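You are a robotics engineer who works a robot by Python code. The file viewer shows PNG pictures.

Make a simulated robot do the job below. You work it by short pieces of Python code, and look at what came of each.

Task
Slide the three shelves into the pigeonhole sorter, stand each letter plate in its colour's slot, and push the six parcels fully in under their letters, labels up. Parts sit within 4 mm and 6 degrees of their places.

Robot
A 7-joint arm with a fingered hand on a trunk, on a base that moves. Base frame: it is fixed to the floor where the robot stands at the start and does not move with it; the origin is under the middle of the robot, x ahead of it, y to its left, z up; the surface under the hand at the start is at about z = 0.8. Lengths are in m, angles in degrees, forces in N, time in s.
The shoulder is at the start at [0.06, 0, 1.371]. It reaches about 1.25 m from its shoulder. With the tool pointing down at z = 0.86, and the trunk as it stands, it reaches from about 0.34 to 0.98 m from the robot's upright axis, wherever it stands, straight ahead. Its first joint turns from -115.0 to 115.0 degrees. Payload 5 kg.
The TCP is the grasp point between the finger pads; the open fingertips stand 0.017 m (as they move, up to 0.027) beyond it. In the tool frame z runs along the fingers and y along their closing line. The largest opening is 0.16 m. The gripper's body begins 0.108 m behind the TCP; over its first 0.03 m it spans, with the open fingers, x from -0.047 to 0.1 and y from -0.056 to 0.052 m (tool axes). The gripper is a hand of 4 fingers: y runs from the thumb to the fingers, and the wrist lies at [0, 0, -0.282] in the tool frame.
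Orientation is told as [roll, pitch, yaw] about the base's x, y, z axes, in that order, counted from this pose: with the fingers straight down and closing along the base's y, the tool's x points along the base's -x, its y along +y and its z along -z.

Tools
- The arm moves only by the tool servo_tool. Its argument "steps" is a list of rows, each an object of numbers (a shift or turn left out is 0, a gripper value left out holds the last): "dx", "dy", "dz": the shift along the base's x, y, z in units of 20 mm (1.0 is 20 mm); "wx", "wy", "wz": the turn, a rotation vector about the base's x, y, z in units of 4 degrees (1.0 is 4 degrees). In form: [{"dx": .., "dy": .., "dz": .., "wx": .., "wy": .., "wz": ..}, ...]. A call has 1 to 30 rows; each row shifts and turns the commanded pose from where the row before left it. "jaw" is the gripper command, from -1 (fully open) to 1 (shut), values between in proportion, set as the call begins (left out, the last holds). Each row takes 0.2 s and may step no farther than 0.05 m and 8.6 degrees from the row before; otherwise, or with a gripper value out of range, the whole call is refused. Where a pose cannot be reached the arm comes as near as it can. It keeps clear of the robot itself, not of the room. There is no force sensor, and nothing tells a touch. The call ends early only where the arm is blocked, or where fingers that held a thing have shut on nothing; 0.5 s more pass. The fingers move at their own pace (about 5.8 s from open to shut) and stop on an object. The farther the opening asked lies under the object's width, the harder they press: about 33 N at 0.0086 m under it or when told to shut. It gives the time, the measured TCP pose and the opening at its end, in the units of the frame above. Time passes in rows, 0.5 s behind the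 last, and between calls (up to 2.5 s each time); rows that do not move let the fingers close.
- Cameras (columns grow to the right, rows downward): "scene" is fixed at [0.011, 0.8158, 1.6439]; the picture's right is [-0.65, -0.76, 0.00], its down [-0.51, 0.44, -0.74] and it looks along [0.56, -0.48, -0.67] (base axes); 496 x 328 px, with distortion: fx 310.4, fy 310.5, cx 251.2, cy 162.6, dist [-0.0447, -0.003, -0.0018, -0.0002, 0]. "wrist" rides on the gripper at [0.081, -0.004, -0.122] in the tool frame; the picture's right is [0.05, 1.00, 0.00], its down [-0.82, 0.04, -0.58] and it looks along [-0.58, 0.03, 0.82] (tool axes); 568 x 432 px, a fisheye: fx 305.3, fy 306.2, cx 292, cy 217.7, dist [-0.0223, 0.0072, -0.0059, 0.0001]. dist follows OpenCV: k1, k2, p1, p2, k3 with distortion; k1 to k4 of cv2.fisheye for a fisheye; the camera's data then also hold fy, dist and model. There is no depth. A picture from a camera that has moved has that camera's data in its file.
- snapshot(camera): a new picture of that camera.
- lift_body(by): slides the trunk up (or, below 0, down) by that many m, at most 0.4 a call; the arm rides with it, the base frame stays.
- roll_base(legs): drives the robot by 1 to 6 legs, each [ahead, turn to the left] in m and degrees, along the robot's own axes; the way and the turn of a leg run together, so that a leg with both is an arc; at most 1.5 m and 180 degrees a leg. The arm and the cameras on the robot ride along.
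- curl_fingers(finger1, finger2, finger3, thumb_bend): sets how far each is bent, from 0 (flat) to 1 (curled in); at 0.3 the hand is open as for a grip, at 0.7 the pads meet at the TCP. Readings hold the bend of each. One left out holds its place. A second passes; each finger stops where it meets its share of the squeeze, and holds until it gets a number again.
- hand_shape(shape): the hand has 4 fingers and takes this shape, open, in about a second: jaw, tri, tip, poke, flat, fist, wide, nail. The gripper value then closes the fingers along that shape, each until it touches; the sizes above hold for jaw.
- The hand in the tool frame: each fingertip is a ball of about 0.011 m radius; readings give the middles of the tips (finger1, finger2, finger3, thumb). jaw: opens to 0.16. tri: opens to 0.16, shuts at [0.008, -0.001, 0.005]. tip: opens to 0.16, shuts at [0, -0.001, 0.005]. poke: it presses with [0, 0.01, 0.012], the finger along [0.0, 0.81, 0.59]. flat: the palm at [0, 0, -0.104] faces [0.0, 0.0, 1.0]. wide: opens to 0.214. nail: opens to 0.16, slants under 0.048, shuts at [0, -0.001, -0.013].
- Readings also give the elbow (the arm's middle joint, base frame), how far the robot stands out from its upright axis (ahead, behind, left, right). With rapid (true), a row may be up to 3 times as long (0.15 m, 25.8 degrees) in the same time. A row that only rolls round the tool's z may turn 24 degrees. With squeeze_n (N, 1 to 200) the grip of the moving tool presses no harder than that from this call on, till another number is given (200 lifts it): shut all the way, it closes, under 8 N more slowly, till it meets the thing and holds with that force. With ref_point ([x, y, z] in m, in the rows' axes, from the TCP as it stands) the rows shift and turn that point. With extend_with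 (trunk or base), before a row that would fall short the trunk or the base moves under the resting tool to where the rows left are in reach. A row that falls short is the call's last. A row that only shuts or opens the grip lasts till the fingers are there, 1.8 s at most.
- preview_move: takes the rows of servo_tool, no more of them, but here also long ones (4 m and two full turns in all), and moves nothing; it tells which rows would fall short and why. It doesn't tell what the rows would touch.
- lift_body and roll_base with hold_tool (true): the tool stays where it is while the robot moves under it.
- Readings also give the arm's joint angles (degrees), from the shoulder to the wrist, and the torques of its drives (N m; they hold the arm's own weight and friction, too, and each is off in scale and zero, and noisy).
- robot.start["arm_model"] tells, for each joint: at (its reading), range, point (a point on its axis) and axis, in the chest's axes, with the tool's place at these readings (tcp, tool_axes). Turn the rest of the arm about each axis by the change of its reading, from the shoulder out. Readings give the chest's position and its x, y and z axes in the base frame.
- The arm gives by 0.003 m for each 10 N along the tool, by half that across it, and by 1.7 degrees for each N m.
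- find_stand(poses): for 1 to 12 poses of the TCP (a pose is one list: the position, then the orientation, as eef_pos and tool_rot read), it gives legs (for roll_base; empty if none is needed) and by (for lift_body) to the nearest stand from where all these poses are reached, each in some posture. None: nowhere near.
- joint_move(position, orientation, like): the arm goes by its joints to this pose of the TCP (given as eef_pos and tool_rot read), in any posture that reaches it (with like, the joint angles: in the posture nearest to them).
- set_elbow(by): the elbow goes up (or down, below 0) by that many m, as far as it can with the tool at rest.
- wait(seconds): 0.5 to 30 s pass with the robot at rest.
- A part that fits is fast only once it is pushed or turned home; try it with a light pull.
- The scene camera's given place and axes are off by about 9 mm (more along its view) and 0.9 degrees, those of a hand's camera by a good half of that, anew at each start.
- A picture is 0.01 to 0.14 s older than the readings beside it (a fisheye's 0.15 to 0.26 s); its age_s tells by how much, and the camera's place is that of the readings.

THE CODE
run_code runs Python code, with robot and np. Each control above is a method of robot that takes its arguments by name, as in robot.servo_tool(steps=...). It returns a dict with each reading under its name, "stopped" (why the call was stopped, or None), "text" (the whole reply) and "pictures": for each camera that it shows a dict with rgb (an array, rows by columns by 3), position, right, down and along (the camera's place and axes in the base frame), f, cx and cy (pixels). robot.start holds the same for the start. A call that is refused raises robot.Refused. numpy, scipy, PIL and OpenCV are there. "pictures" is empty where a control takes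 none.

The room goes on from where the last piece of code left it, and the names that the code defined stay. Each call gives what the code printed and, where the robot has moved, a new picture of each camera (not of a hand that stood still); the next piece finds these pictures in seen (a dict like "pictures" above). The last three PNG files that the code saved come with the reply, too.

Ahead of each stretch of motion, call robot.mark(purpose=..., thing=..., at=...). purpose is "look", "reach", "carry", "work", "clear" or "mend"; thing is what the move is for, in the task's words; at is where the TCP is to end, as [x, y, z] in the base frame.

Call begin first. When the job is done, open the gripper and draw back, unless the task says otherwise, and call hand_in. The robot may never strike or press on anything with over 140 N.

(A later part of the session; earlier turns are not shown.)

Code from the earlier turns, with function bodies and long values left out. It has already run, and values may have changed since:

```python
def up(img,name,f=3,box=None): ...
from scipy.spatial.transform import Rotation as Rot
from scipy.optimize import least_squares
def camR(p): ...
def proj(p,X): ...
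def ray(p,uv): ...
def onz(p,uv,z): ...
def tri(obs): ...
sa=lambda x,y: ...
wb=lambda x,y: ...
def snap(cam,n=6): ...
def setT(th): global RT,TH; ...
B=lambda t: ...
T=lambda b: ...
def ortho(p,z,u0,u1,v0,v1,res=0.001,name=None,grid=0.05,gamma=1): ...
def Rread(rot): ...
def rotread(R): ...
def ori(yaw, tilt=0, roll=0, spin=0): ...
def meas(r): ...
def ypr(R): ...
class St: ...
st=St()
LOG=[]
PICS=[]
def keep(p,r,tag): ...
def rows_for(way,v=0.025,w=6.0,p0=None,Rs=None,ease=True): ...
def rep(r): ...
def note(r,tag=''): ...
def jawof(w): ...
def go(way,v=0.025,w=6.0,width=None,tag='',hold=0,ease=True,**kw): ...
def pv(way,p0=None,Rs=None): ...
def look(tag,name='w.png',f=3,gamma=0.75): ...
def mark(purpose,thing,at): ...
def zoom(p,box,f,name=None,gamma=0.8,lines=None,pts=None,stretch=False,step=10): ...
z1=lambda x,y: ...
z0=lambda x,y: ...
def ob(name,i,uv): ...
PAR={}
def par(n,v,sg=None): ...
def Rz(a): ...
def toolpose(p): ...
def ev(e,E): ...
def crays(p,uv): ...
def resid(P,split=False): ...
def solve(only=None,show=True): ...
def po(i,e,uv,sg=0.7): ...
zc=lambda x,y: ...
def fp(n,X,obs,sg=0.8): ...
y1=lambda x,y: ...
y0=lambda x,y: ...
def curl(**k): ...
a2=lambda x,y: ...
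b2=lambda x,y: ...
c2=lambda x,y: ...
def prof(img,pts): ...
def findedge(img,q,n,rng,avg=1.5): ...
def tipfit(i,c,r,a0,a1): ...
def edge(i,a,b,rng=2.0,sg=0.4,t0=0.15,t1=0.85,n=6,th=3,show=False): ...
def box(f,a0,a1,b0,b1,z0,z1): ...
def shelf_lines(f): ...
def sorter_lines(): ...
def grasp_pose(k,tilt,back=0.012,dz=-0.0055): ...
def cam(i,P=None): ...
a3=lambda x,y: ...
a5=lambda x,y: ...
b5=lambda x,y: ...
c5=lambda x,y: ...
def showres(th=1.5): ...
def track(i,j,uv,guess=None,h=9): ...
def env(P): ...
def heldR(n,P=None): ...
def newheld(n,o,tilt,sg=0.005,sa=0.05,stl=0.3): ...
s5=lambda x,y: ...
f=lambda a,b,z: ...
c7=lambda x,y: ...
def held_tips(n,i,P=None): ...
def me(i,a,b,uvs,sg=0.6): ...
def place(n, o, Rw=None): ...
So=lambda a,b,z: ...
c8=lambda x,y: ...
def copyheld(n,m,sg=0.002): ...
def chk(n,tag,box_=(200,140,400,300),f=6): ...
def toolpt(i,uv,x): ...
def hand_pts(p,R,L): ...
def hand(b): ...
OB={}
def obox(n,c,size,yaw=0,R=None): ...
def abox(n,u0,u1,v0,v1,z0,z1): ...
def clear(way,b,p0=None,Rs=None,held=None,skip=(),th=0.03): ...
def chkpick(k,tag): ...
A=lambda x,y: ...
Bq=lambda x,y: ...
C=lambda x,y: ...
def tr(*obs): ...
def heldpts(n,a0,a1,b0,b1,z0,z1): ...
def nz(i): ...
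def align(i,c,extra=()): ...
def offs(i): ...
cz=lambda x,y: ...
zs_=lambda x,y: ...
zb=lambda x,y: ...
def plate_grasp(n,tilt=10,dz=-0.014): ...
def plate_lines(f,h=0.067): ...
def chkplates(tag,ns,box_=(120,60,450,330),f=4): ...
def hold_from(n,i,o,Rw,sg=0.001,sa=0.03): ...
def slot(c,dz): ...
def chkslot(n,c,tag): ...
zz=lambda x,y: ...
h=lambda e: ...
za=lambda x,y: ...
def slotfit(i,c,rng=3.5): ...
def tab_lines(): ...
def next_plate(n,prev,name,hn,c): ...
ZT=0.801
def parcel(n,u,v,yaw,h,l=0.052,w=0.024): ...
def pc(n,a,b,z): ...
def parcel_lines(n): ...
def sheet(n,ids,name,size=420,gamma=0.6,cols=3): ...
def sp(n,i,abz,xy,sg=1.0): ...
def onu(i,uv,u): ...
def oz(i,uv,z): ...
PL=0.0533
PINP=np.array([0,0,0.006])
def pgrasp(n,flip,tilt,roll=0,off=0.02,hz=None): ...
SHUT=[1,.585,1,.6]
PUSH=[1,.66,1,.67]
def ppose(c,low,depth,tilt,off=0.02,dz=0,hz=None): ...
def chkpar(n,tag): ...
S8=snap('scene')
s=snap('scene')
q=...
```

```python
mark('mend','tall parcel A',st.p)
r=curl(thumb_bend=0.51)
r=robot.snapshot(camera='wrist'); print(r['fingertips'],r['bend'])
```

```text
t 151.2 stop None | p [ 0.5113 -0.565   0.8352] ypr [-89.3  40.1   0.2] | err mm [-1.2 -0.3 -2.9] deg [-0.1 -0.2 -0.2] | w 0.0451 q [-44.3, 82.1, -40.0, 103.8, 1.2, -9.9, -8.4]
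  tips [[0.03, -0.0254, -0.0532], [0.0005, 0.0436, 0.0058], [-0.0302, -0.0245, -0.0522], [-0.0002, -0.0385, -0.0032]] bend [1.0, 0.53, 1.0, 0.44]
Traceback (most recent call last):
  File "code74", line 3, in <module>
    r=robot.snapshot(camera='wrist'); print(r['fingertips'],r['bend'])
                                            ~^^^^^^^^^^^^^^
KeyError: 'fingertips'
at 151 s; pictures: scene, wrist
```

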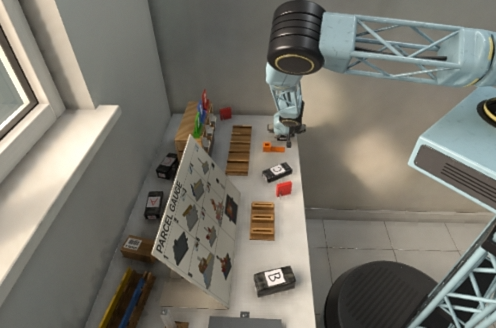

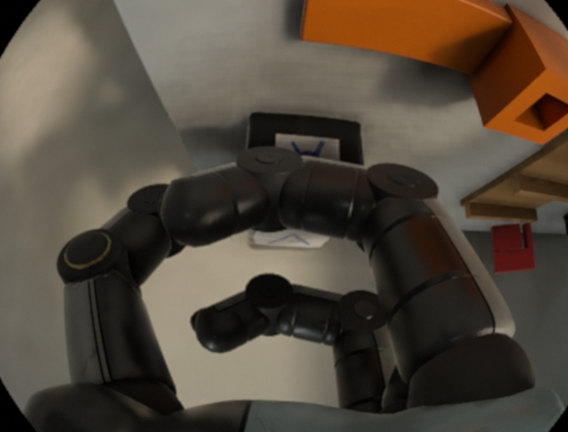

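```python
print(PINP,SHUT,PUSH)
for n,(c,h,R) in OB.items(): print(n,np.round(c,4),np.round(h,4))
for tilt in (28,32,35,38,40):
  for off in (0.02,0.025):
    a=ppose(1,True,-0.015,tilt,off,0.006,0.032);b=ppose(1,True,0.06,tilt,off,0.003,0.032)
    print(tilt,off,end=' ');clear([b],[.4,.58,1,.58],p0=a[0],Rs=a[1],th=0.015)
```

```text
[0.    0.    0.006] [1, 0.585, 1, 0.6] [1, 0.66, 1, 0.67]
table [0.752 0.13  0.75 ] [0.302 0.87  0.05 ]
wallR [ 0.1   -0.874  1.5  ] [1.1   0.126 1.5  ]
wallB [1.186 0.5   1.5  ] [0.114 1.5   1.5  ]
slots [ 0.8335 -0.4015  1.0022] [0.0105 0.1155 0.0122]
rack [ 0.7035 -0.475   0.798 ] [0.0485 0.165  0.008 ]
rail0 [ 0.7035 -0.321   0.809 ] [0.0485 0.004  0.009 ]
rail1 [ 0.7035 -0.381   0.809 ] [0.0485 0.004  0.009 ]
rail2 [ 0.7035 -0.442   0.809 ] [0.0485 0.004  0.009 ]
rail3 [ 0.7035 -0.502   0.809 ] [0.0485 0.004  0.009 ]
rail4 [ 0.7035 -0.562   0.809 ] [0.0485 0.004  0.009 ]
rail5 [ 0.7035 -0.622   0.809 ] [0.0485 0.004  0.009 ]
board [ 0.7595 -0.003   0.9332] [0.0025 0.21   0.154 ]
orange [ 0.5915 -0.474   0.8105] [0.0185 0.016  0.0205]
red1 [ 0.523 -0.222  0.826] [0.03  0.008 0.027]
C1 [ 0.548  -0.3228  0.8135] [0.0533 0.0242 0.0125]
A1 [ 0.5129 -0.5885  0.8213] [0.0533 0.0242 0.0203]
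tab1 [ 0.808  -0.321   0.9422] [0.009  0.02   0.0067]
tab2 [ 0.808  -0.401   0.9422] [0.009  0.02   0.0067]
red2 [ 0.783 -0.695  0.83 ] [0.031  0.009  0.0325]
prack [ 0.6015 -0.091   0.806 ] [0.0385 0.079  0.016 ]
tab3 [ 0.808  -0.481   0.9422] [0.009  0.02   0.0067]
qC [ 0.8333 -0.4811  1.03  ] [0.003  0.0285 0.032 ]
qB [ 0.8333 -0.401   1.03  ] [0.003  0.0285 0.032 ]
sill [1.0565 0.302  1.1715] [0.0435 0.498  0.0165]
prop [ 0.783  -0.004   0.7965] [0.093  0.211  0.0065]
brown [0.975 0.04  0.82 ] [0.05   0.028  0.0225]
orange2 [ 0.544  -0.4725  0.8   ] [0.036  0.0145 0.01  ]
gauge [0.635 0.35  0.805] [0.105 0.15  0.015]
qA [ 0.8332 -0.3209  1.03  ] [0.003  0.0285 0.032 ]
plinth [ 0.862  -0.4015  0.8352] [0.046  0.1275 0.0452]
top [ 0.862  -0.4015  0.9924] [0.046  0.1275 0.0052]
back [ 0.904  -0.4015  0.935 ] [0.004  0.1275 0.055 ]
shelves [ 0.8575 -0.4015  0.9457] [0.0425 0.1175 0.003 ]
div0 [ 0.862  -0.5212  0.935 ] [0.046  0.0071 0.055 ]
div1 [ 0.862  -0.4411  0.935 ] [0.046  0.0071 0.055 ]
div2 [ 0.862 -0.361  0.935] [0.046  0.0071 0.055 ]
div3 [ 0.862  -0.2808  0.935 ] [0.046  0.0071 0.055 ]
A2 [ 0.9807 -0.1396  0.8131] [0.0533 0.0242 0.0121]
B1 [0.5623 0.1292 0.8215] [0.0533 0.0242 0.0205]
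B2 [ 0.8845 -0.6165  0.8126] [0.0533 0.0242 0.0116]
C2 [ 0.9723 -0.3327  0.8212] [0.0533 0.0242 0.0202]
28 0.02 clear: div3-f3.1.0 -1@100%, div2-th.3.0 2@100%, top-f3.1.0 2@100%, tab2-th.1.8 4@100%, tab1-f3.2.0 7@100%, shelves-f3.2.0 8@100%, slots-f3.1.0 10@100%
28 0.025 clear: div3-f3.1.0 4@100%, top-f3.1.0 6@100%, tab1-f3.2.0 7@100%, div2-th.3.0 7@100%, tab2-th.1.8 7@100%, shelves-f3.2.0 10@100%, slots-f3.1.0 14@100%
32 0.02 clear: div2-th.3.0 2@100%, div3-f2.3.0 2@100%, tab2-th.1.8 5@100%, top-f3.1.0 6@100%, tab1-f3.2.0 7@100%, shelves-f3.2.0 10@100%, slots-f3.1.0 13@100%
32 0.025 clear: div2-th.3.0 7@100%, div3-f2.3.0 7@100%, tab1-f3.2.0 7@100%, tab2-th.2.0 9@100%, top-f3.1.0 10@100%, shelves-f3.2.0 12@100%
35 0.02 clear: div2-th.3.0 2@100%, div3-f2.3.0 2@100%, tab2-th.1.8 6@100%, tab1-f3.2.0 7@100%, top-f3.1.0 9@100%, shelves-f3.2.0 11@100%
35 0.025 clear: div2-th.3.0 7@100%, div3-f2.3.0 7@100%, tab1-f3.2.0 7@100%, tab2-th.2.2 9@100%, top-f3.1.2 13@100%, shelves-f3.2.0 14@100%
38 0.02 clear: div3-f2.3.0 2@100%, div2-th.3.0 2@100%, tab2-th.2.0 7@100%, tab1-f3.2.0 7@100%, top-f3.1.2 12@100%, shelves-f3.2.0 13@100%
38 0.025 clear: div3-f2.3.0 7@100%, div2-th.3.0 7@100%, tab1-f3.2.0 7@100%, tab2-th.2.2 10@100%
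40 0.02 clear: div3-f2.3.0 2@100%, div2-th.3.0 2@100%, tab1-f3.2.0 7@100%, tab2-th.2.0 7@100%, shelves-f3.2.0 14@100%, top-f3.1.5 14@100%
40 0.025 clear: div3-f2.3.0 7@100%, div2-th.3.0 7@100%, tab1-f3.2.0 8@100%, tab2-th.2.2 10@100%
at 151 s; pictures: none, as the robot has not moved
```

```python
p=st.p+[0.002,0.006,0.042]
mark('mend','tall parcel A',p)
go([(p,ori(-91,32))],v=0.012,w=3)
curl(finger1=0.40,finger2=0.53,thumb_bend=0.535)
r=robot.wait(seconds=1.5);note(r,'wait');print(r['fingertips'],r['bend'])
chkpar('A1','over A1')
```

```text
t 152.7 stop None | p [ 0.5139 -0.5604  0.8777] ypr [-91.   32.5   0. ] | err mm [-0.6 -1.7 -2.4] deg [-0.5  0.   0. ] | w 0.0451 q [-36.0, 70.6, -33.1, 105.2, -6.1, -3.8, -12.5]
t 153.9 stop None | p [ 0.5151 -0.5597  0.877 ] ypr [-91.   32.5  -0.2] | err mm [ 0.6 -1.1 -3.1] deg [-0.5  0.2 -0. ] | w 0.0361 q [-36.0, 70.6, -33.0, 105.2, -6.1, -3.7, -12.5]
  tips [[0.0293, 0.0046, -0.0145], [0.0005, 0.0436, 0.0058], [-0.0302, -0.0245, -0.0522], [-0.0003, -0.0351, -0.0033]] bend [0.77, 0.53, 1.0, 0.44]
t 155.4 stop None | p [ 0.5151 -0.5597  0.877 ] ypr [-91.   32.5  -0.2] | err mm [ 0.6 -1.1 -3.1] deg [-0.5  0.2 -0. ] | w 0.0998 q [-36.0, 70.6, -33.0, 105.2, -6.1, -3.7, -12.5]
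[[0.0303, 0.0638, 0.0056], [0.0005, 0.0436, 0.0058], [-0.0302, -0.0245, -0.0522], [0.0003, -0.0465, 0.0044]] [0.43, 0.53, 1.0, 0.53]
pic 42 over A1
[array([-0.0251,  0.0457,  0.0717]), array([-0.0286, -0.0443,  0.0732])]
at 155 s; pictures: scene, wrist, a.png
```

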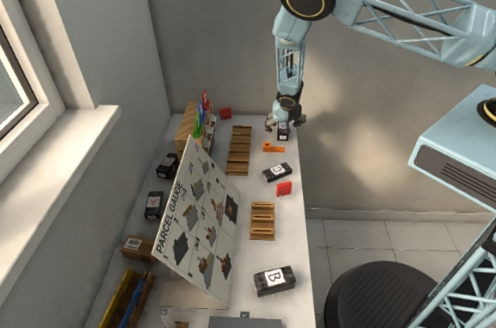

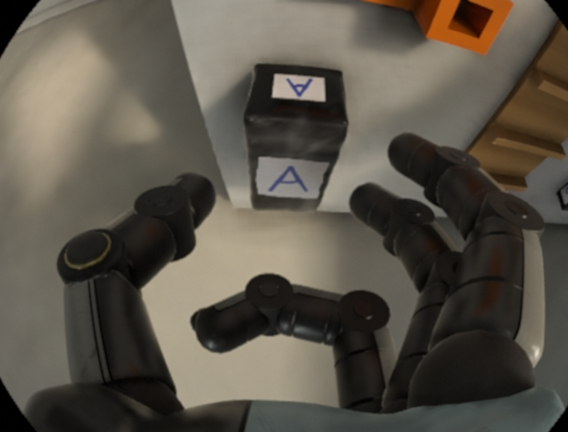

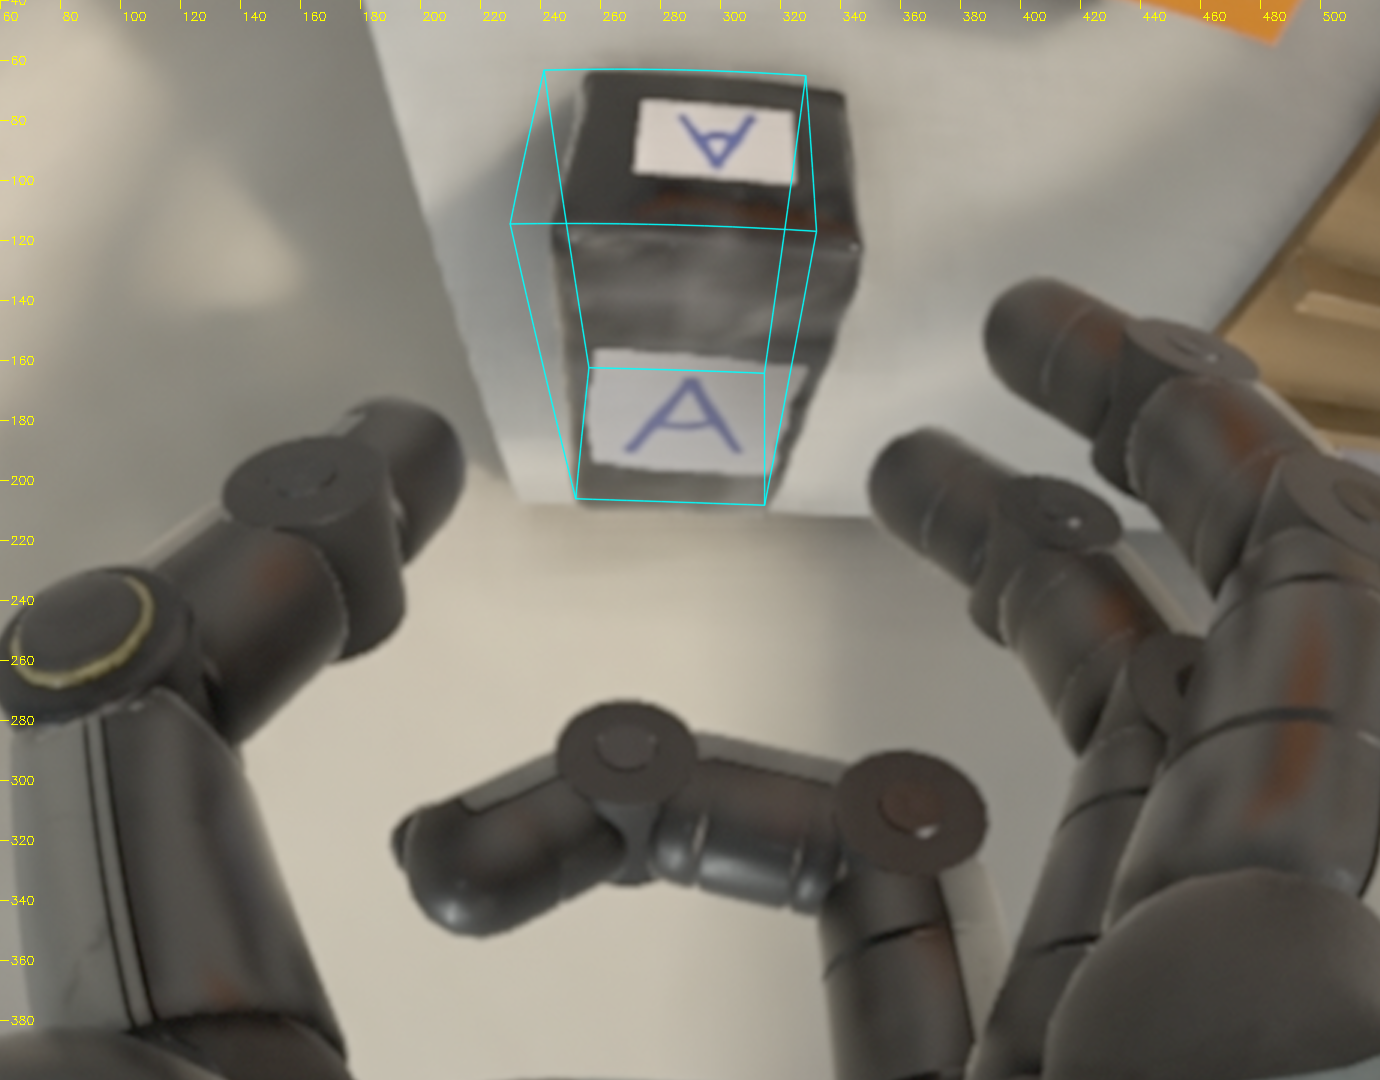

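```python
def fitpar(n,i,obs,z0=ZT,upd=True):
    # obs: list of ((a,b,z) in -1..1/0..1 of the parcel frame as the hand sees it, (col,row))
    q=cam(i);yaw0=np.radians(ypr(q['tR'])[0]);h=PAR[n+'_h']
    y=PAR[n+'_y'];fl=np.pi*np.round((yaw0-y)/np.pi)
    def res(x):
        P_=np.array([np.array([x[0],x[1],z0+x[3]])+Rz(x[2])@[a*PL,b*0.0242,z*h] for (a,b,z),_ in obs])
        return np.r_[(proj(q,B(P_))-np.array([o[1] for o in obs],float)).ravel(),x[3]/0.002]
    s=least_squares(res,[PAR[n+'_u'],PAR[n+'_v'],y+fl,0])
    print(n,np.round(s.x[:2],4),'yaw',round(np.degrees(s.x[2]),1),'dz',round(s.x[3],4),'res',np.abs(s.fun).max().round(1))
    if upd: PAR[n+'_u'],PAR[n+'_v'],PAR[n+'_y']=s.x[0],s.x[1],s.x[2]-fl
    return s.x
fitpar('A1',42,[((-1,-1,0),(254.5,63.5)),((-1,1,0),(341.5,70)),((-1,-1,1),(244,117)),((-1,1,1),(347.5,123)),((1,-1,1),(252,208)),((1,1,1),(316,210))])
p,R=pgrasp('A1',0,31,0,0.021,0.032);print(p,ypr(R))
clear([(p,R)],[.4,.53,1,.535],skip=('A1',))
```

```text
A1 [ 0.5172 -0.5883] yaw -92.6 dz 0.0023 res 1.8
[ 0.5183 -0.5642  0.8381] [-92.5954  31.       0.    ]
clear: table-f1.3.0 6@100%, orange-f1.1.5 28@100%
at 155 s; pictures: none, as the robot has not moved
```

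```python
p=p+[0,0,0.004]
mark('reach','tall parcel A',p)
go([(p,R)],v=0.012,w=3)
curl(finger2=0.70,thumb_bend=0.62)
r=robot.wait(seconds=0.6);note(r,'wait');print(r['fingertips'],r['bend'])
chkpar('A1','gripped A1')
```

```text
t 157.0 stop None | p [ 0.5178 -0.5649  0.8373] ypr [-92.5  31.5   0.3] | err mm [-0.4 -0.6 -4.8] deg [-0.5 -0.2  0.1] | w 0.1062 q [-34.1, 74.4, -31.5, 101.0, -5.0, -2.8, -11.3]
t 158.2 stop None | p [ 0.5182 -0.5648  0.8392] ypr [-92.5  31.6   0.4] | err mm [-0.1 -0.6 -2.9] deg [-0.6 -0.4  0.1] | w 0.084 q [-34.2, 74.3, -31.6, 101.3, -5.0, -3.3, -11.3]
  tips [[0.0299, 0.0713, 0.0066], [0.0008, 0.0481, 0.012], [-0.0302, -0.0245, -0.0522], [-0.0001, -0.023, 0.0017]] bend [0.4, 0.5, 1.0, 0.63]
t 158.8 stop None | p [ 0.5183 -0.5648  0.8391] ypr [-92.5  31.6   0.4] | err mm [ 0.1 -0.6 -3. ] deg [-0.6 -0.4  0.1] | w 0.0834 q [-34.1, 74.3, -31.6, 101.3, -5.0, -3.3, -11.3]
[[0.0299, 0.0713, 0.0066], [0.0008, 0.0481, 0.012], [-0.0302, -0.0245, -0.0522], [-0.0003, -0.0225, 0.0006]] [0.4, 0.5, 1.0, 0.63]
pic 43 gripped A1
[array([-0.0179,  0.0484,  0.0288]), array([-0.0228, -0.0223,  0.0385])]
at 159 s; pictures: scene, wrist, a.png
```

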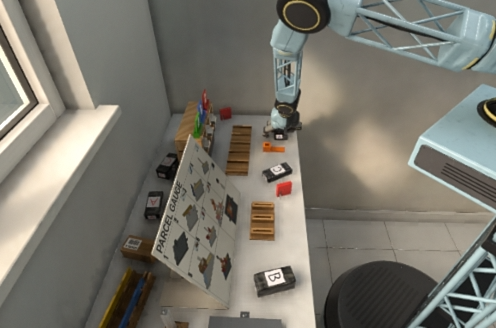

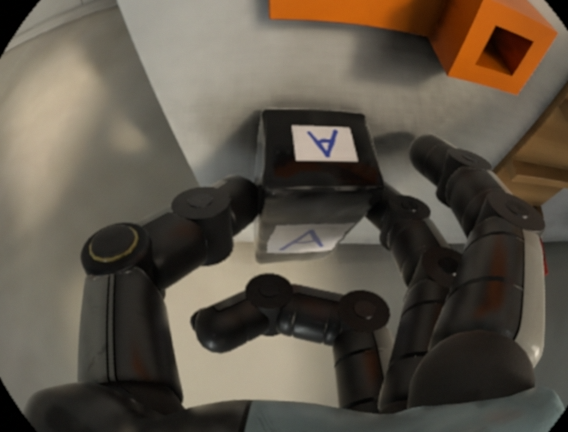

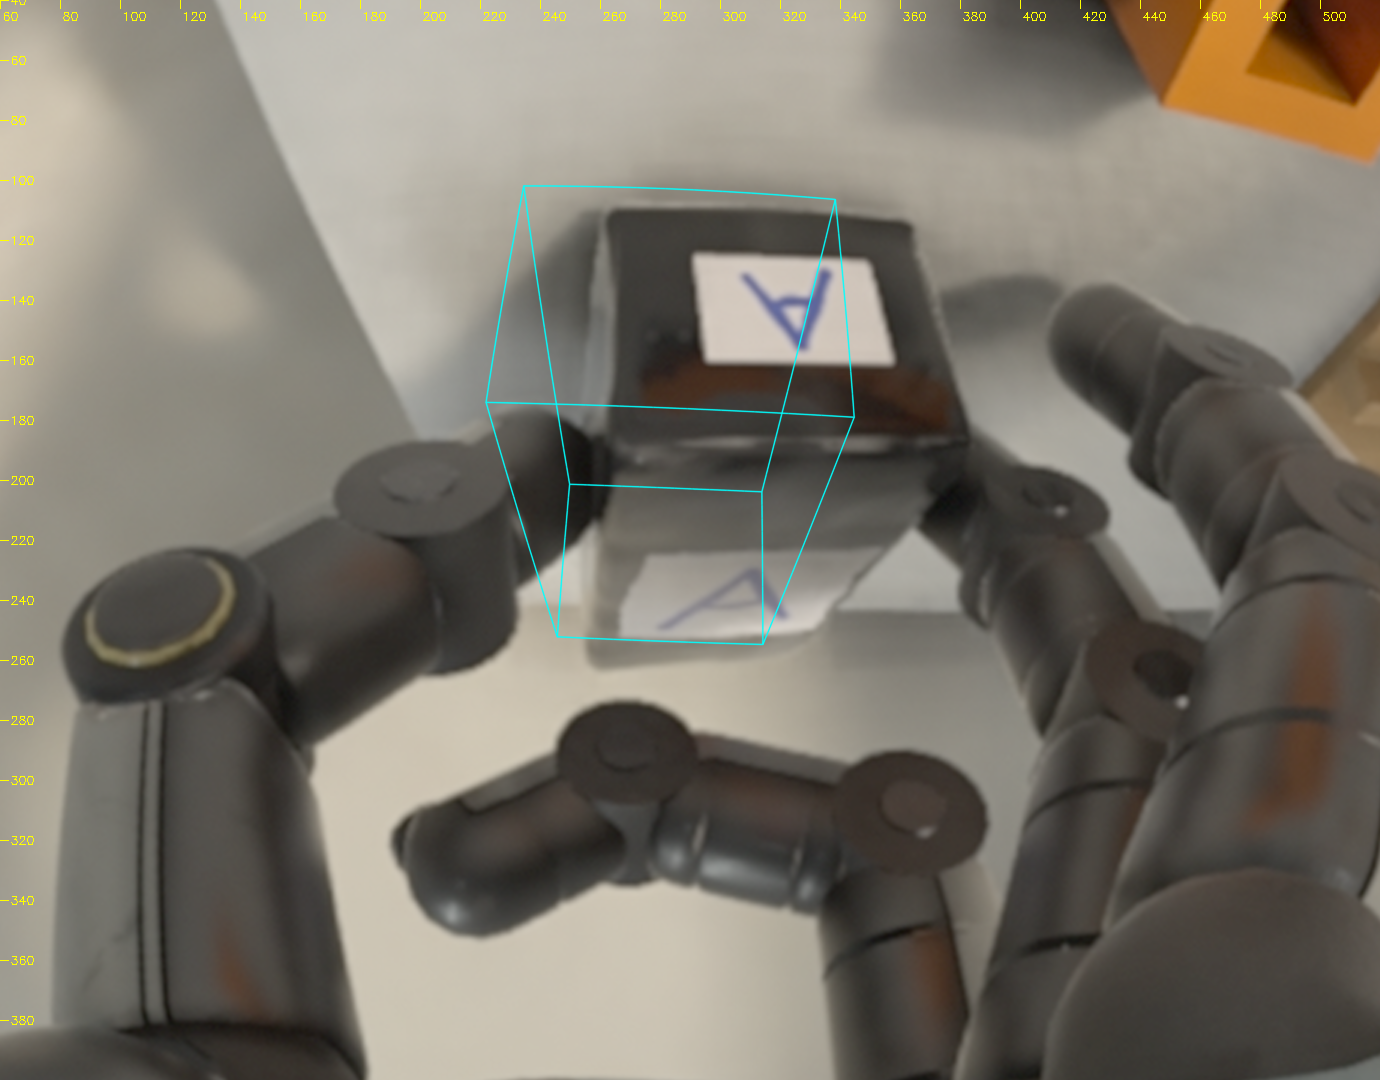

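```python
def plines(o,Rw,h): return box(lambda a,b,z:o+Rw@[a*PL,b*0.0242,z*h],-1,1,-1,1,0,1)
class HH: pass
H=HH()
def fit6(n,i,obs,tips=True):
    q=cam(i);h=PAR[n+'_h'];yaw0=np.radians(ypr(q['tR'])[0])
    tp=[q['tp']+q['tR']@t for t in q['tips'][[1,3]]]
    def pose(x): return x[:3],Rot.from_euler('ZYX',x[3:6]).as_matrix()
    def res(x):
        o,Rw=pose(x)
        P_=np.array([o+Rw@[a*PL,b*0.0242,z*h] for (a,b,z),_ in obs])
        e=(proj(q,B(P_))-np.array([o_[1] for o_ in obs],float)).ravel()
        return e
    o0=q['tp']+Rz(yaw0)@[0.02,0,-0.035]
    s=least_squares(res,np.r_[o0,yaw0,0,0]);o,Rw=pose(s.x)
    print(n,'o',np.round(o,4),'yaw,pitch(down+),roll',np.degrees(s.x[3:]).round(1),'res',np.abs(s.fun).max().round(1),'tips',[np.round(Rw.T@(t-o),4) for t in tp])
    H.t=q['tR'].T@(o-q['tp']);H.R=q['tR'].T@Rw;H.h=h;H.n=n;H.o=o;H.Rw=Rw
    return o,Rw
def hpts(): return np.array([[a*PL,b*0.0242,z*H.h] for a in np.linspace(-1,1,9) for b in(-1,0,1) for z in(0,1)])@H.R.T+H.t
def hpose(c,low,depth,dz=0,pitch=0,db=0):
    Rw=Rz(PAR['sy'])@Rot.from_euler('y',pitch,degrees=True).as_matrix()
    nose=So(depth,c*PAR['pit']+db,(PAR['z2'] if low else .9487)+dz);o=nose-Rw@[PL,0,0]
    R=Rw@H.R.T;return o-R@H.t,R
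def hshow(i=-1,bx=(120,60,480,340),f=4,sort=True):
    q=cam(i);L=plines(q['tp']+q['tR']@H.t,q['tR']@H.R,H.h)
    zoom(q,bx,f,'a.png',0.6,lines=list(L)+(list(sorter_lines()) if sort else []),step=20);zoom(q,bx,f,'b.png',0.55,step=20)
fit6('A1',43,[((-1,-1,0),(262,110)),((-1,1,0),(364,114)),((-1,-1,1),(264,190)),((-1,1,1),(384,187)),((1,-1,1),(256,263)),((1,1,1),(322,256))])
hshow(sort=False)
a=hpose(1,True,-0.02,0.007);b=hpose(1,True,0.06,0.003)
print(a[0],ypr(a[1]))
clear([b],[.4,.5,1,.66],p0=a[0],Rs=a[1],held=hpts(),th=0.015)
```

```text
A1 o [ 0.5249 -0.5868  0.8063] yaw,pitch(down+),roll [-98.1   0.4  -6.9] res 1.7 tips [array([-0.0201,  0.036 ,  0.0278]), array([-0.0182, -0.0355,  0.0289])]
[ 0.7215 -0.3344  0.9196] [ 5.7308 32.6929  7.2826]
clear: tab2-th.1.8 -4@100%, div2-th.3.0 -3@100%, tab1-f3.2.0 1@100%, plinth-held 3@100%, shelves-f3.2.0 3@100%, div3-f2.3.0 6@100%, top-f3.1.0 8@100%
at 159 s; pictures: a.png, b.png
```

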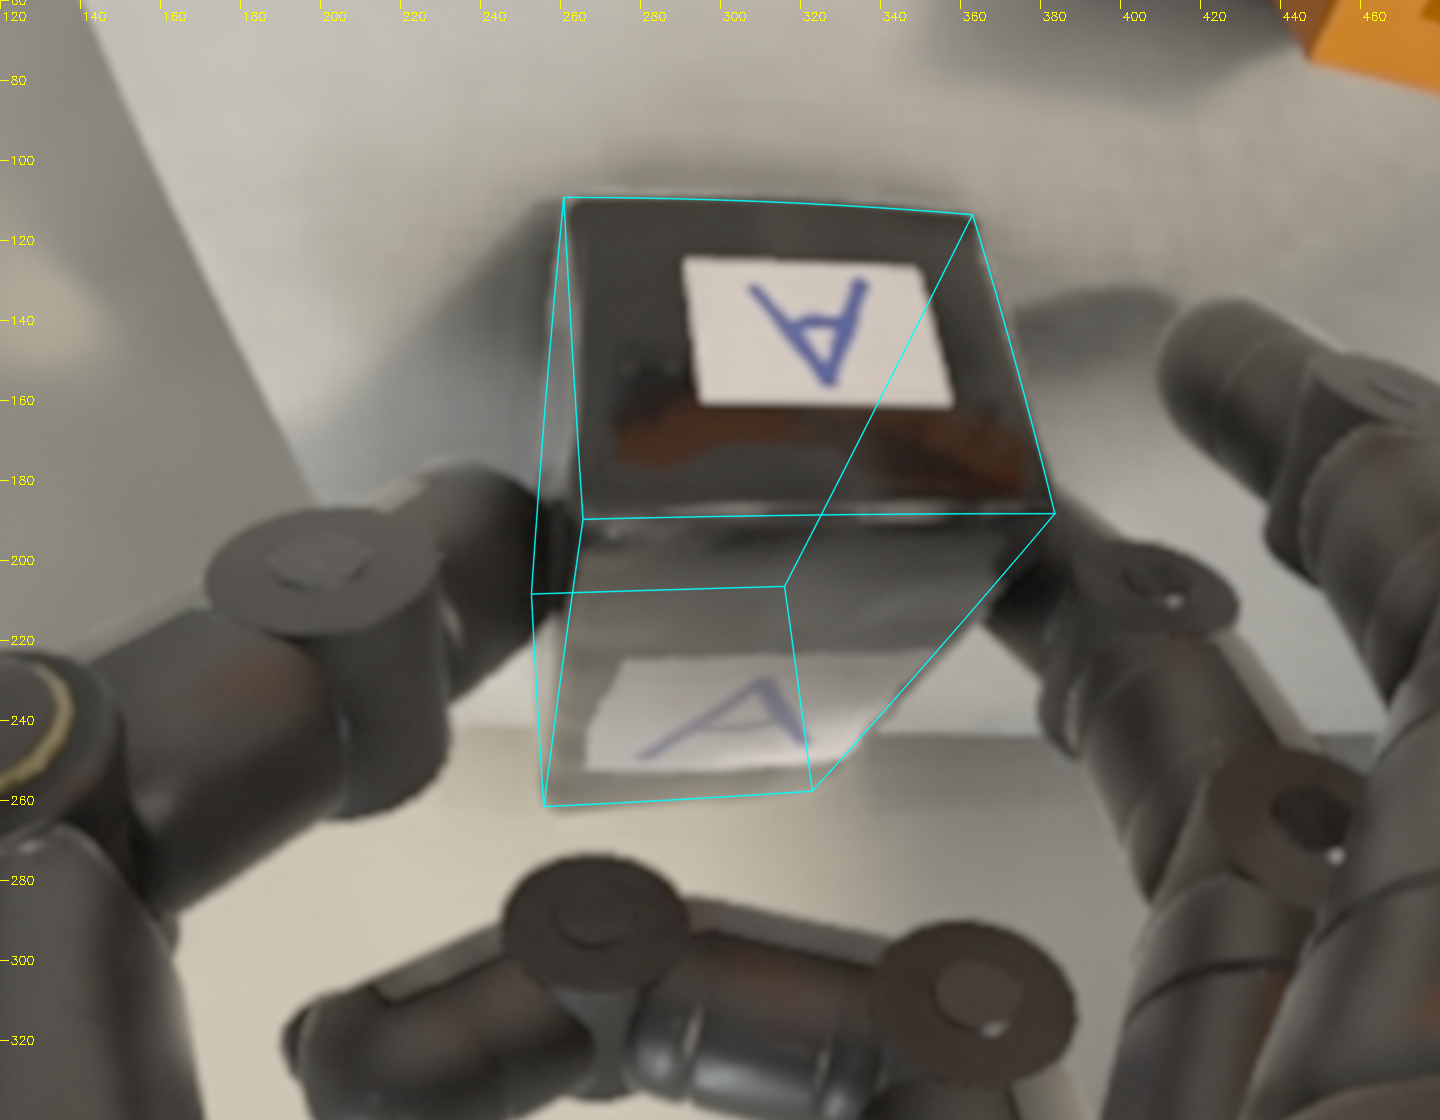

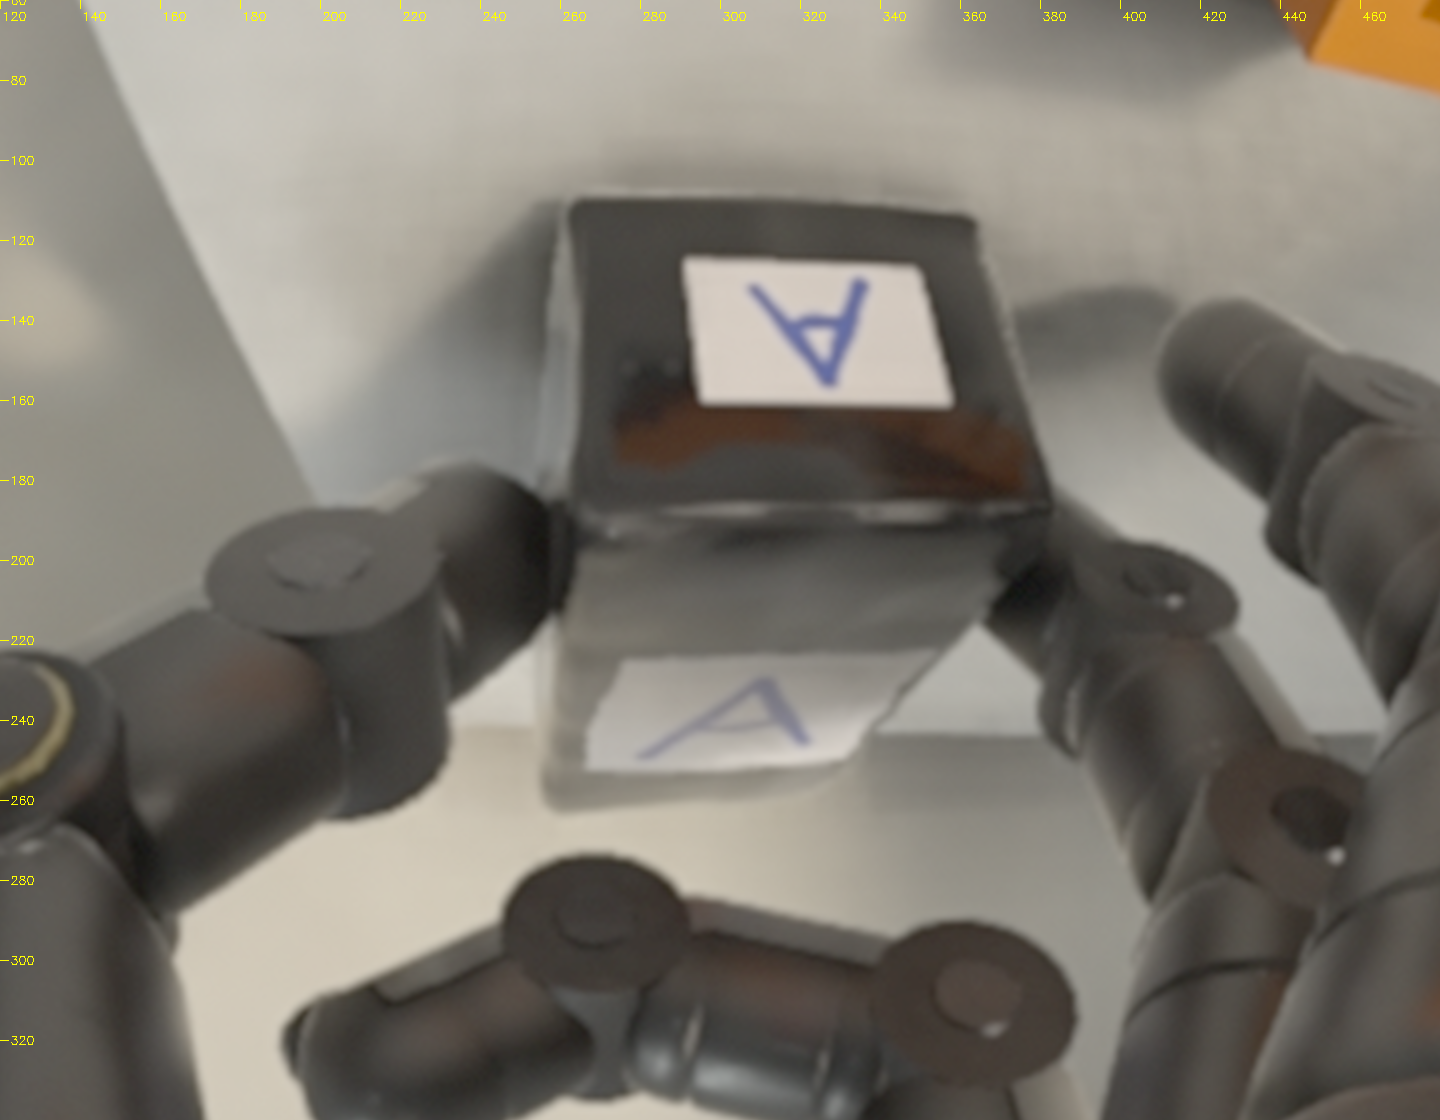

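```python
for t,r,p,R in LOG:
    if r['time_s']<96: print(t[:5].ljust(5),r['time_s'],r.get('shape'),r.get('bend'),'w',r['grip_width'],'th',np.round(r['fingertips'][3][1:],4),'f2',np.round(r['fingertips'][1][1:],4),'f1',np.round(r['fingertips'][0][1:],3), 'z',round(r['eef_pos'][2],3))
```

```text
0.9 tip [0.03, 0.3, 0.03, 0.25] w 0.1599 th [-0.093   0.0038] f2 [0.09   0.0068] f1 [ 0.123 -0.014] z 1.177
      3.6 tip [0.01, 0.3, 0.01, 0.3] w 0.1599 th [-0.093   0.0038] f2 [0.0902 0.0061] f1 [ 0.125 -0.015] z 0.999
curl  5.0 fingers [0.25, 0.45, 0.44, 0.35] w 0.1606 th [-0.0756  0.0072] f2 [0.0596 0.0102] f1 [0.097 0.003] z 0.999
      6.7 fingers [0.25, 0.52, 0.82, 0.52] w 0.1341 th [-0.0493  0.0041] f2 [0.0473 0.0058] f1 [0.097 0.003] z 0.893
      8.8 fingers [0.24, 0.52, 0.98, 0.52] w 0.135 th [-0.0493  0.0041] f2 [0.0473 0.0058] f1 [0.097 0.003] z 0.822
curl  10.2 fingers [0.1, 0.57, 1.0, 0.53] w 0.1498 th [-0.0463  0.0032] f2 [0.037  0.0058] f1 [ 0.115 -0.008] z 0.819
      10.9 fingers [0.1, 0.55, 1.0, 0.56] w 0.1447 th [-0.041   0.0041] f2 [0.0392 0.0084] f1 [ 0.115 -0.008] z 0.821
curl  12.3 fingers [0.1, 0.6, 1.0, 0.65] w 0.1359 th [-0.0328  0.0079] f2 [0.0275 0.0103] f1 [ 0.115 -0.008] z 0.823
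      13.8 fingers [0.1, 0.59, 1.0, 0.67] w 0.1343 th [-0.0301  0.0095] f2 [0.0293 0.0111] f1 [ 0.115 -0.008] z 0.869
curl  14.8 fingers [0.3, 0.59, 1.0, 0.67] w 0.1102 th [-0.0301  0.0095] f2 [0.0293 0.0111] f1 [0.091 0.006] z 0.869
      18.4 fingers [0.3, 0.59, 1.0, 0.67] w 0.1085 th [-0.0301  0.0095] f2 [0.0293 0.0111] f1 [0.09  0.006] z 0.95
      19.0 fingers [0.35, 0.59, 1.0, 0.67] w 0.0999 th [-0.0301  0.0095] f2 [0.0293 0.0111] f1 [0.08  0.007] z 0.949
      21.2 fingers [0.37, 0.59, 1.0, 0.67] w 0.0954 th [-0.0301  0.0095] f2 [0.0293 0.0111] f1 [0.077 0.007] z 0.845
curl  22.1 fingers [0.42, 0.55, 1.0, 0.69] w 0.0756 th [-0.0177  0.0057] f2 [0.0384 0.0127] f1 [0.068 0.007] z 0.846
      24.4 fingers [0.42, 0.55, 1.0, 0.69] w 0.0752 th [-0.0177  0.0057] f2 [0.0384 0.0127] f1 [0.068 0.007] z 0.945
      25.6 fingers [0.42, 0.55, 1.0, 0.69] w 0.0752 th [-0.0177  0.0057] f2 [0.0384 0.0127] f1 [0.068 0.007] z 0.944
      27.3 fingers [0.42, 0.55, 1.0, 0.69] w 0.0752 th [-0.0177  0.0057] f2 [0.0384 0.0127] f1 [0.068 0.007] z 0.948
      29.8 fingers [0.42, 0.54, 1.0, 0.69] w 0.0735 th [-0.0164  0.0053] f2 [0.0412 0.0119] f1 [0.068 0.007] z 0.945
      30.9 fingers [0.42, 0.54, 1.0, 0.69] w 0.0748 th [-0.0168  0.0051] f2 [0.0388 0.0117] f1 [0.068 0.007] z 0.946
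curl  32.2 fingers [0.42, 0.51, 1.0, 0.54] w 0.1017 th [-0.0452  0.0035] f2 [0.0492 0.0068] f1 [0.068 0.007] z 0.948
      34.5 fingers [0.42, 0.51, 1.0, 0.54] w 0.101 th [-0.0452  0.0035] f2 [0.049  0.0054] f1 [0.068 0.007] z 0.94
curl  35.8 fingers [0.24, 0.53, 1.0, 0.54] w 0.1319 th [-0.0452  0.0035] f2 [0.0449 0.0058] f1 [0.099 0.001] z 0.94
      39.3 fingers [0.11, 0.53, 1.0, 0.54] w 0.1466 th [-0.0452  0.0035] f2 [0.0449 0.0058] f1 [ 0.113 -0.005] z 0.824
curl  40.3 fingers [0.11, 0.52, 1.0, 0.63] w 0.1373 th [-0.0364  0.0083] f2 [0.0454 0.0081] f1 [ 0.113 -0.005] z 0.825
      41.3 fingers [0.11, 0.52, 1.0, 0.63] w 0.1373 th [-0.0364  0.0083] f2 [0.0454 0.0081] f1 [ 0.113 -0.005] z 0.825
      41.9 fingers [0.11, 0.52, 1.0, 0.63] w 0.1373 th [-0.0364  0.0083] f2 [0.0454 0.0081] f1 [ 0.113 -0.005] z 0.825
curl  42.7 fingers [0.11, 0.48, 1.0, 0.65] w 0.1298 th [-0.0286  0.0069] f2 [0.0547 0.0085] f1 [ 0.113 -0.005] z 0.825
      43.3 fingers [0.11, 0.48, 1.0, 0.65] w 0.1298 th [-0.0286  0.0069] f2 [0.0547 0.0085] f1 [ 0.113 -0.005] z 0.825
      44.4 fingers [0.11, 0.48, 1.0, 0.65] w 0.1297 th [-0.0286  0.0069] f2 [0.0547 0.0085] f1 [ 0.113 -0.005] z 0.826
curl  45.7 fingers [0.11, 0.43, 1.0, 0.56] w 0.1433 th [-0.0422  0.004 ] f2 [0.0637 0.0069] f1 [ 0.113 -0.005] z 0.823
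      47.0 fingers [0.11, 0.43, 1.0, 0.56] w 0.1423 th [-0.0411  0.0037] f2 [0.0637 0.0069] f1 [ 0.113 -0.005] z 0.83
curl  47.8 fingers [0.11, 0.56, 1.0, 0.57] w 0.141 th [-0.0389  0.0035] f2 [0.0389 0.0059] f1 [ 0.113 -0.005] z 0.83
      48.7 fingers [0.11, 0.56, 1.0, 0.57] w 0.141 th [-0.0389  0.0035] f2 [0.0389 0.0059] f1 [ 0.113 -0.005] z 0.825
curl  49.7 fingers [0.11, 0.55, 1.0, 0.68] w 0.1246 th [-0.0215  0.0071] f2 [0.0392 0.0096] f1 [ 0.113 -0.005] z 0.827
      50.5 fingers [0.11, 0.55, 1.0, 0.68] w 0.1245 th [-0.0215  0.0071] f2 [0.0392 0.0096] f1 [ 0.113 -0.005] z 0.827
      52.2 fingers [0.11, 0.55, 1.0, 0.69] w 0.1218 th [-0.0194  0.0067] f2 [0.0402 0.0105] f1 [ 0.113 -0.005] z 0.833
curl  53.1 fingers [0.11, 0.56, 1.0, 0.69] w 0.1236 th [-0.0211  0.0069] f2 [0.0369 0.0092] f1 [ 0.113 -0.005] z 0.833
      58.0 fingers [0.11, 0.56, 1.0, 0.69] w 0.1236 th [-0.0211  0.0069] f2 [0.0369 0.0092] f1 [ 0.113 -0.005] z 0.95
      59.1 fingers [0.11, 0.56, 1.0, 0.69] w 0.1236 th [-0.0211  0.0069] f2 [0.0369 0.0092] f1 [ 0.113 -0.005] z 0.952
      60.4 fingers [0.11, 0.56, 1.0, 0.69] w 0.1236 th [-0.0211  0.0069] f2 [0.0369 0.0092] f1 [ 0.113 -0.005] z 0.952
      63.0 fingers [0.11, 0.56, 1.0, 0.69] w 0.1225 th [-0.0198  0.0071] f2 [0.0376 0.0103] f1 [ 0.113 -0.005] z 0.953
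      63.8 fingers [0.11, 0.56, 1.0, 0.69] w 0.123 th [-0.0208  0.0068] f2 [0.0376 0.0103] f1 [ 0.113 -0.005] z 0.952
curl  65.1 fingers [0.29, 0.5, 1.0, 0.56] w 0.125 th [-0.0448  0.0057] f2 [0.0508 0.0104] f1 [0.091 0.006] z 0.953
      66.5 fingers [0.29, 0.52, 1.0, 0.57] w 0.119 th [-0.0406  0.0045] f2 [0.0464 0.0076] f1 [0.091 0.006] z 0.957
curl  67.4 fingers [0.29, 0.57, 1.0, 0.57] w 0.1187 th [-0.0388  0.0033] f2 [0.0365 0.0077] f1 [0.091 0.006] z 0.956
      71.7 fingers [0.29, 0.57, 1.0, 0.57] w 0.1188 th [-0.0388  0.0033] f2 [0.0365 0.0077] f1 [0.091 0.006] z 0.833
      72.8 fingers [0.29, 0.57, 1.0, 0.57] w 0.1185 th [-0.0388  0.0033] f2 [0.0362 0.006 ] f1 [0.091 0.006] z 0.827
curl  73.7 fingers [0.3, 0.6, 1.0, 0.64] w 0.1072 th [-0.0266  0.0052] f2 [0.0306 0.0064] f1 [0.091 0.006] z 0.828
      74.3 fingers [0.3, 0.6, 1.0, 0.64] w 0.107 th [-0.0266  0.0052] f2 [0.0306 0.0064] f1 [0.091 0.006] z 0.828
      79.7 fingers [0.3, 0.6, 1.0, 0.64] w 0.1076 th [-0.0276  0.0059] f2 [0.0302 0.0056] f1 [0.091 0.007] z 0.95
      81.1 fingers [0.3, 0.6, 1.0, 0.64] w 0.1076 th [-0.0276  0.0059] f2 [0.0302 0.0056] f1 [0.091 0.007] z 0.952
      82.5 fingers [0.3, 0.6, 1.0, 0.64] w 0.1076 th [-0.0276  0.0059] f2 [0.0302 0.0056] f1 [0.091 0.007] z 0.954
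      85.3 fingers [0.3, 0.6, 1.0, 0.64] w 0.1078 th [-0.0276  0.0059] f2 [0.0302 0.0056] f1 [0.091 0.007] z 0.953
      85.9 fingers [0.3, 0.6, 1.0, 0.64] w 0.1078 th [-0.0276  0.0059] f2 [0.0302 0.0056] f1 [0.091 0.007] z 0.953
curl  87.2 fingers [0.3, 0.56, 1.0, 0.57] w 0.1192 th [-0.039   0.0047] f2 [0.0383 0.0073] f1 [0.091 0.007] z 0.953
      88.5 fingers [0.3, 0.56, 1.0, 0.57] w 0.1185 th [-0.0392  0.0034] f2 [0.0383 0.0073] f1 [0.091 0.007] z 0.96
      89.4 jaw [0.3, 0.31, 0.34, 0.31] w 0.1596 th [-0.0889  0.0065] f2 [0.089  0.0071] f1 [0.091 0.007] z 0.96
      94.2 jaw [0.64, 0.64, 0.64, 0.64] w 0.0235 th [-0.0251  0.0042] f2 [0.0216 0.0059] f1 [0.022 0.006] z 0.907
      95.7 jaw [0.64, 0.64, 0.64, 0.64] w 0.0235 th [-0.0251  0.0042] f2 [0.0216 0.0059] f1 [0.022 0.006] z 0.864
at 159 s; pictures: none, as the robot has not moved
```

```python
mark('mend','tall parcel A',st.p)
curl(finger1=0.32,finger2=0.72,thumb_bend=0.615)
look('gripped A1',None);hshow(sort=False)
```

```text
t 160.0 stop None | p [ 0.5188 -0.5663  0.8374] ypr [-92.6  31.4   0.2] | err mm [ 0.5 -2.1 -4.7] deg [-0.4 -0.2 -0. ] | w 0.1067 q [-34.1, 74.5, -31.5, 101.0, -5.0, -2.9, -11.3]
  tips [[0.0307, 0.0854, 0.0071], [0.0003, 0.0402, 0.0108], [-0.0302, -0.0245, -0.0522], [0.0004, -0.0324, 0.0021]] bend [0.32, 0.55, 1.0, 0.58]
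pic 44 gripped A1
at 160 s; pictures: scene, wrist, a.png, b.png
```

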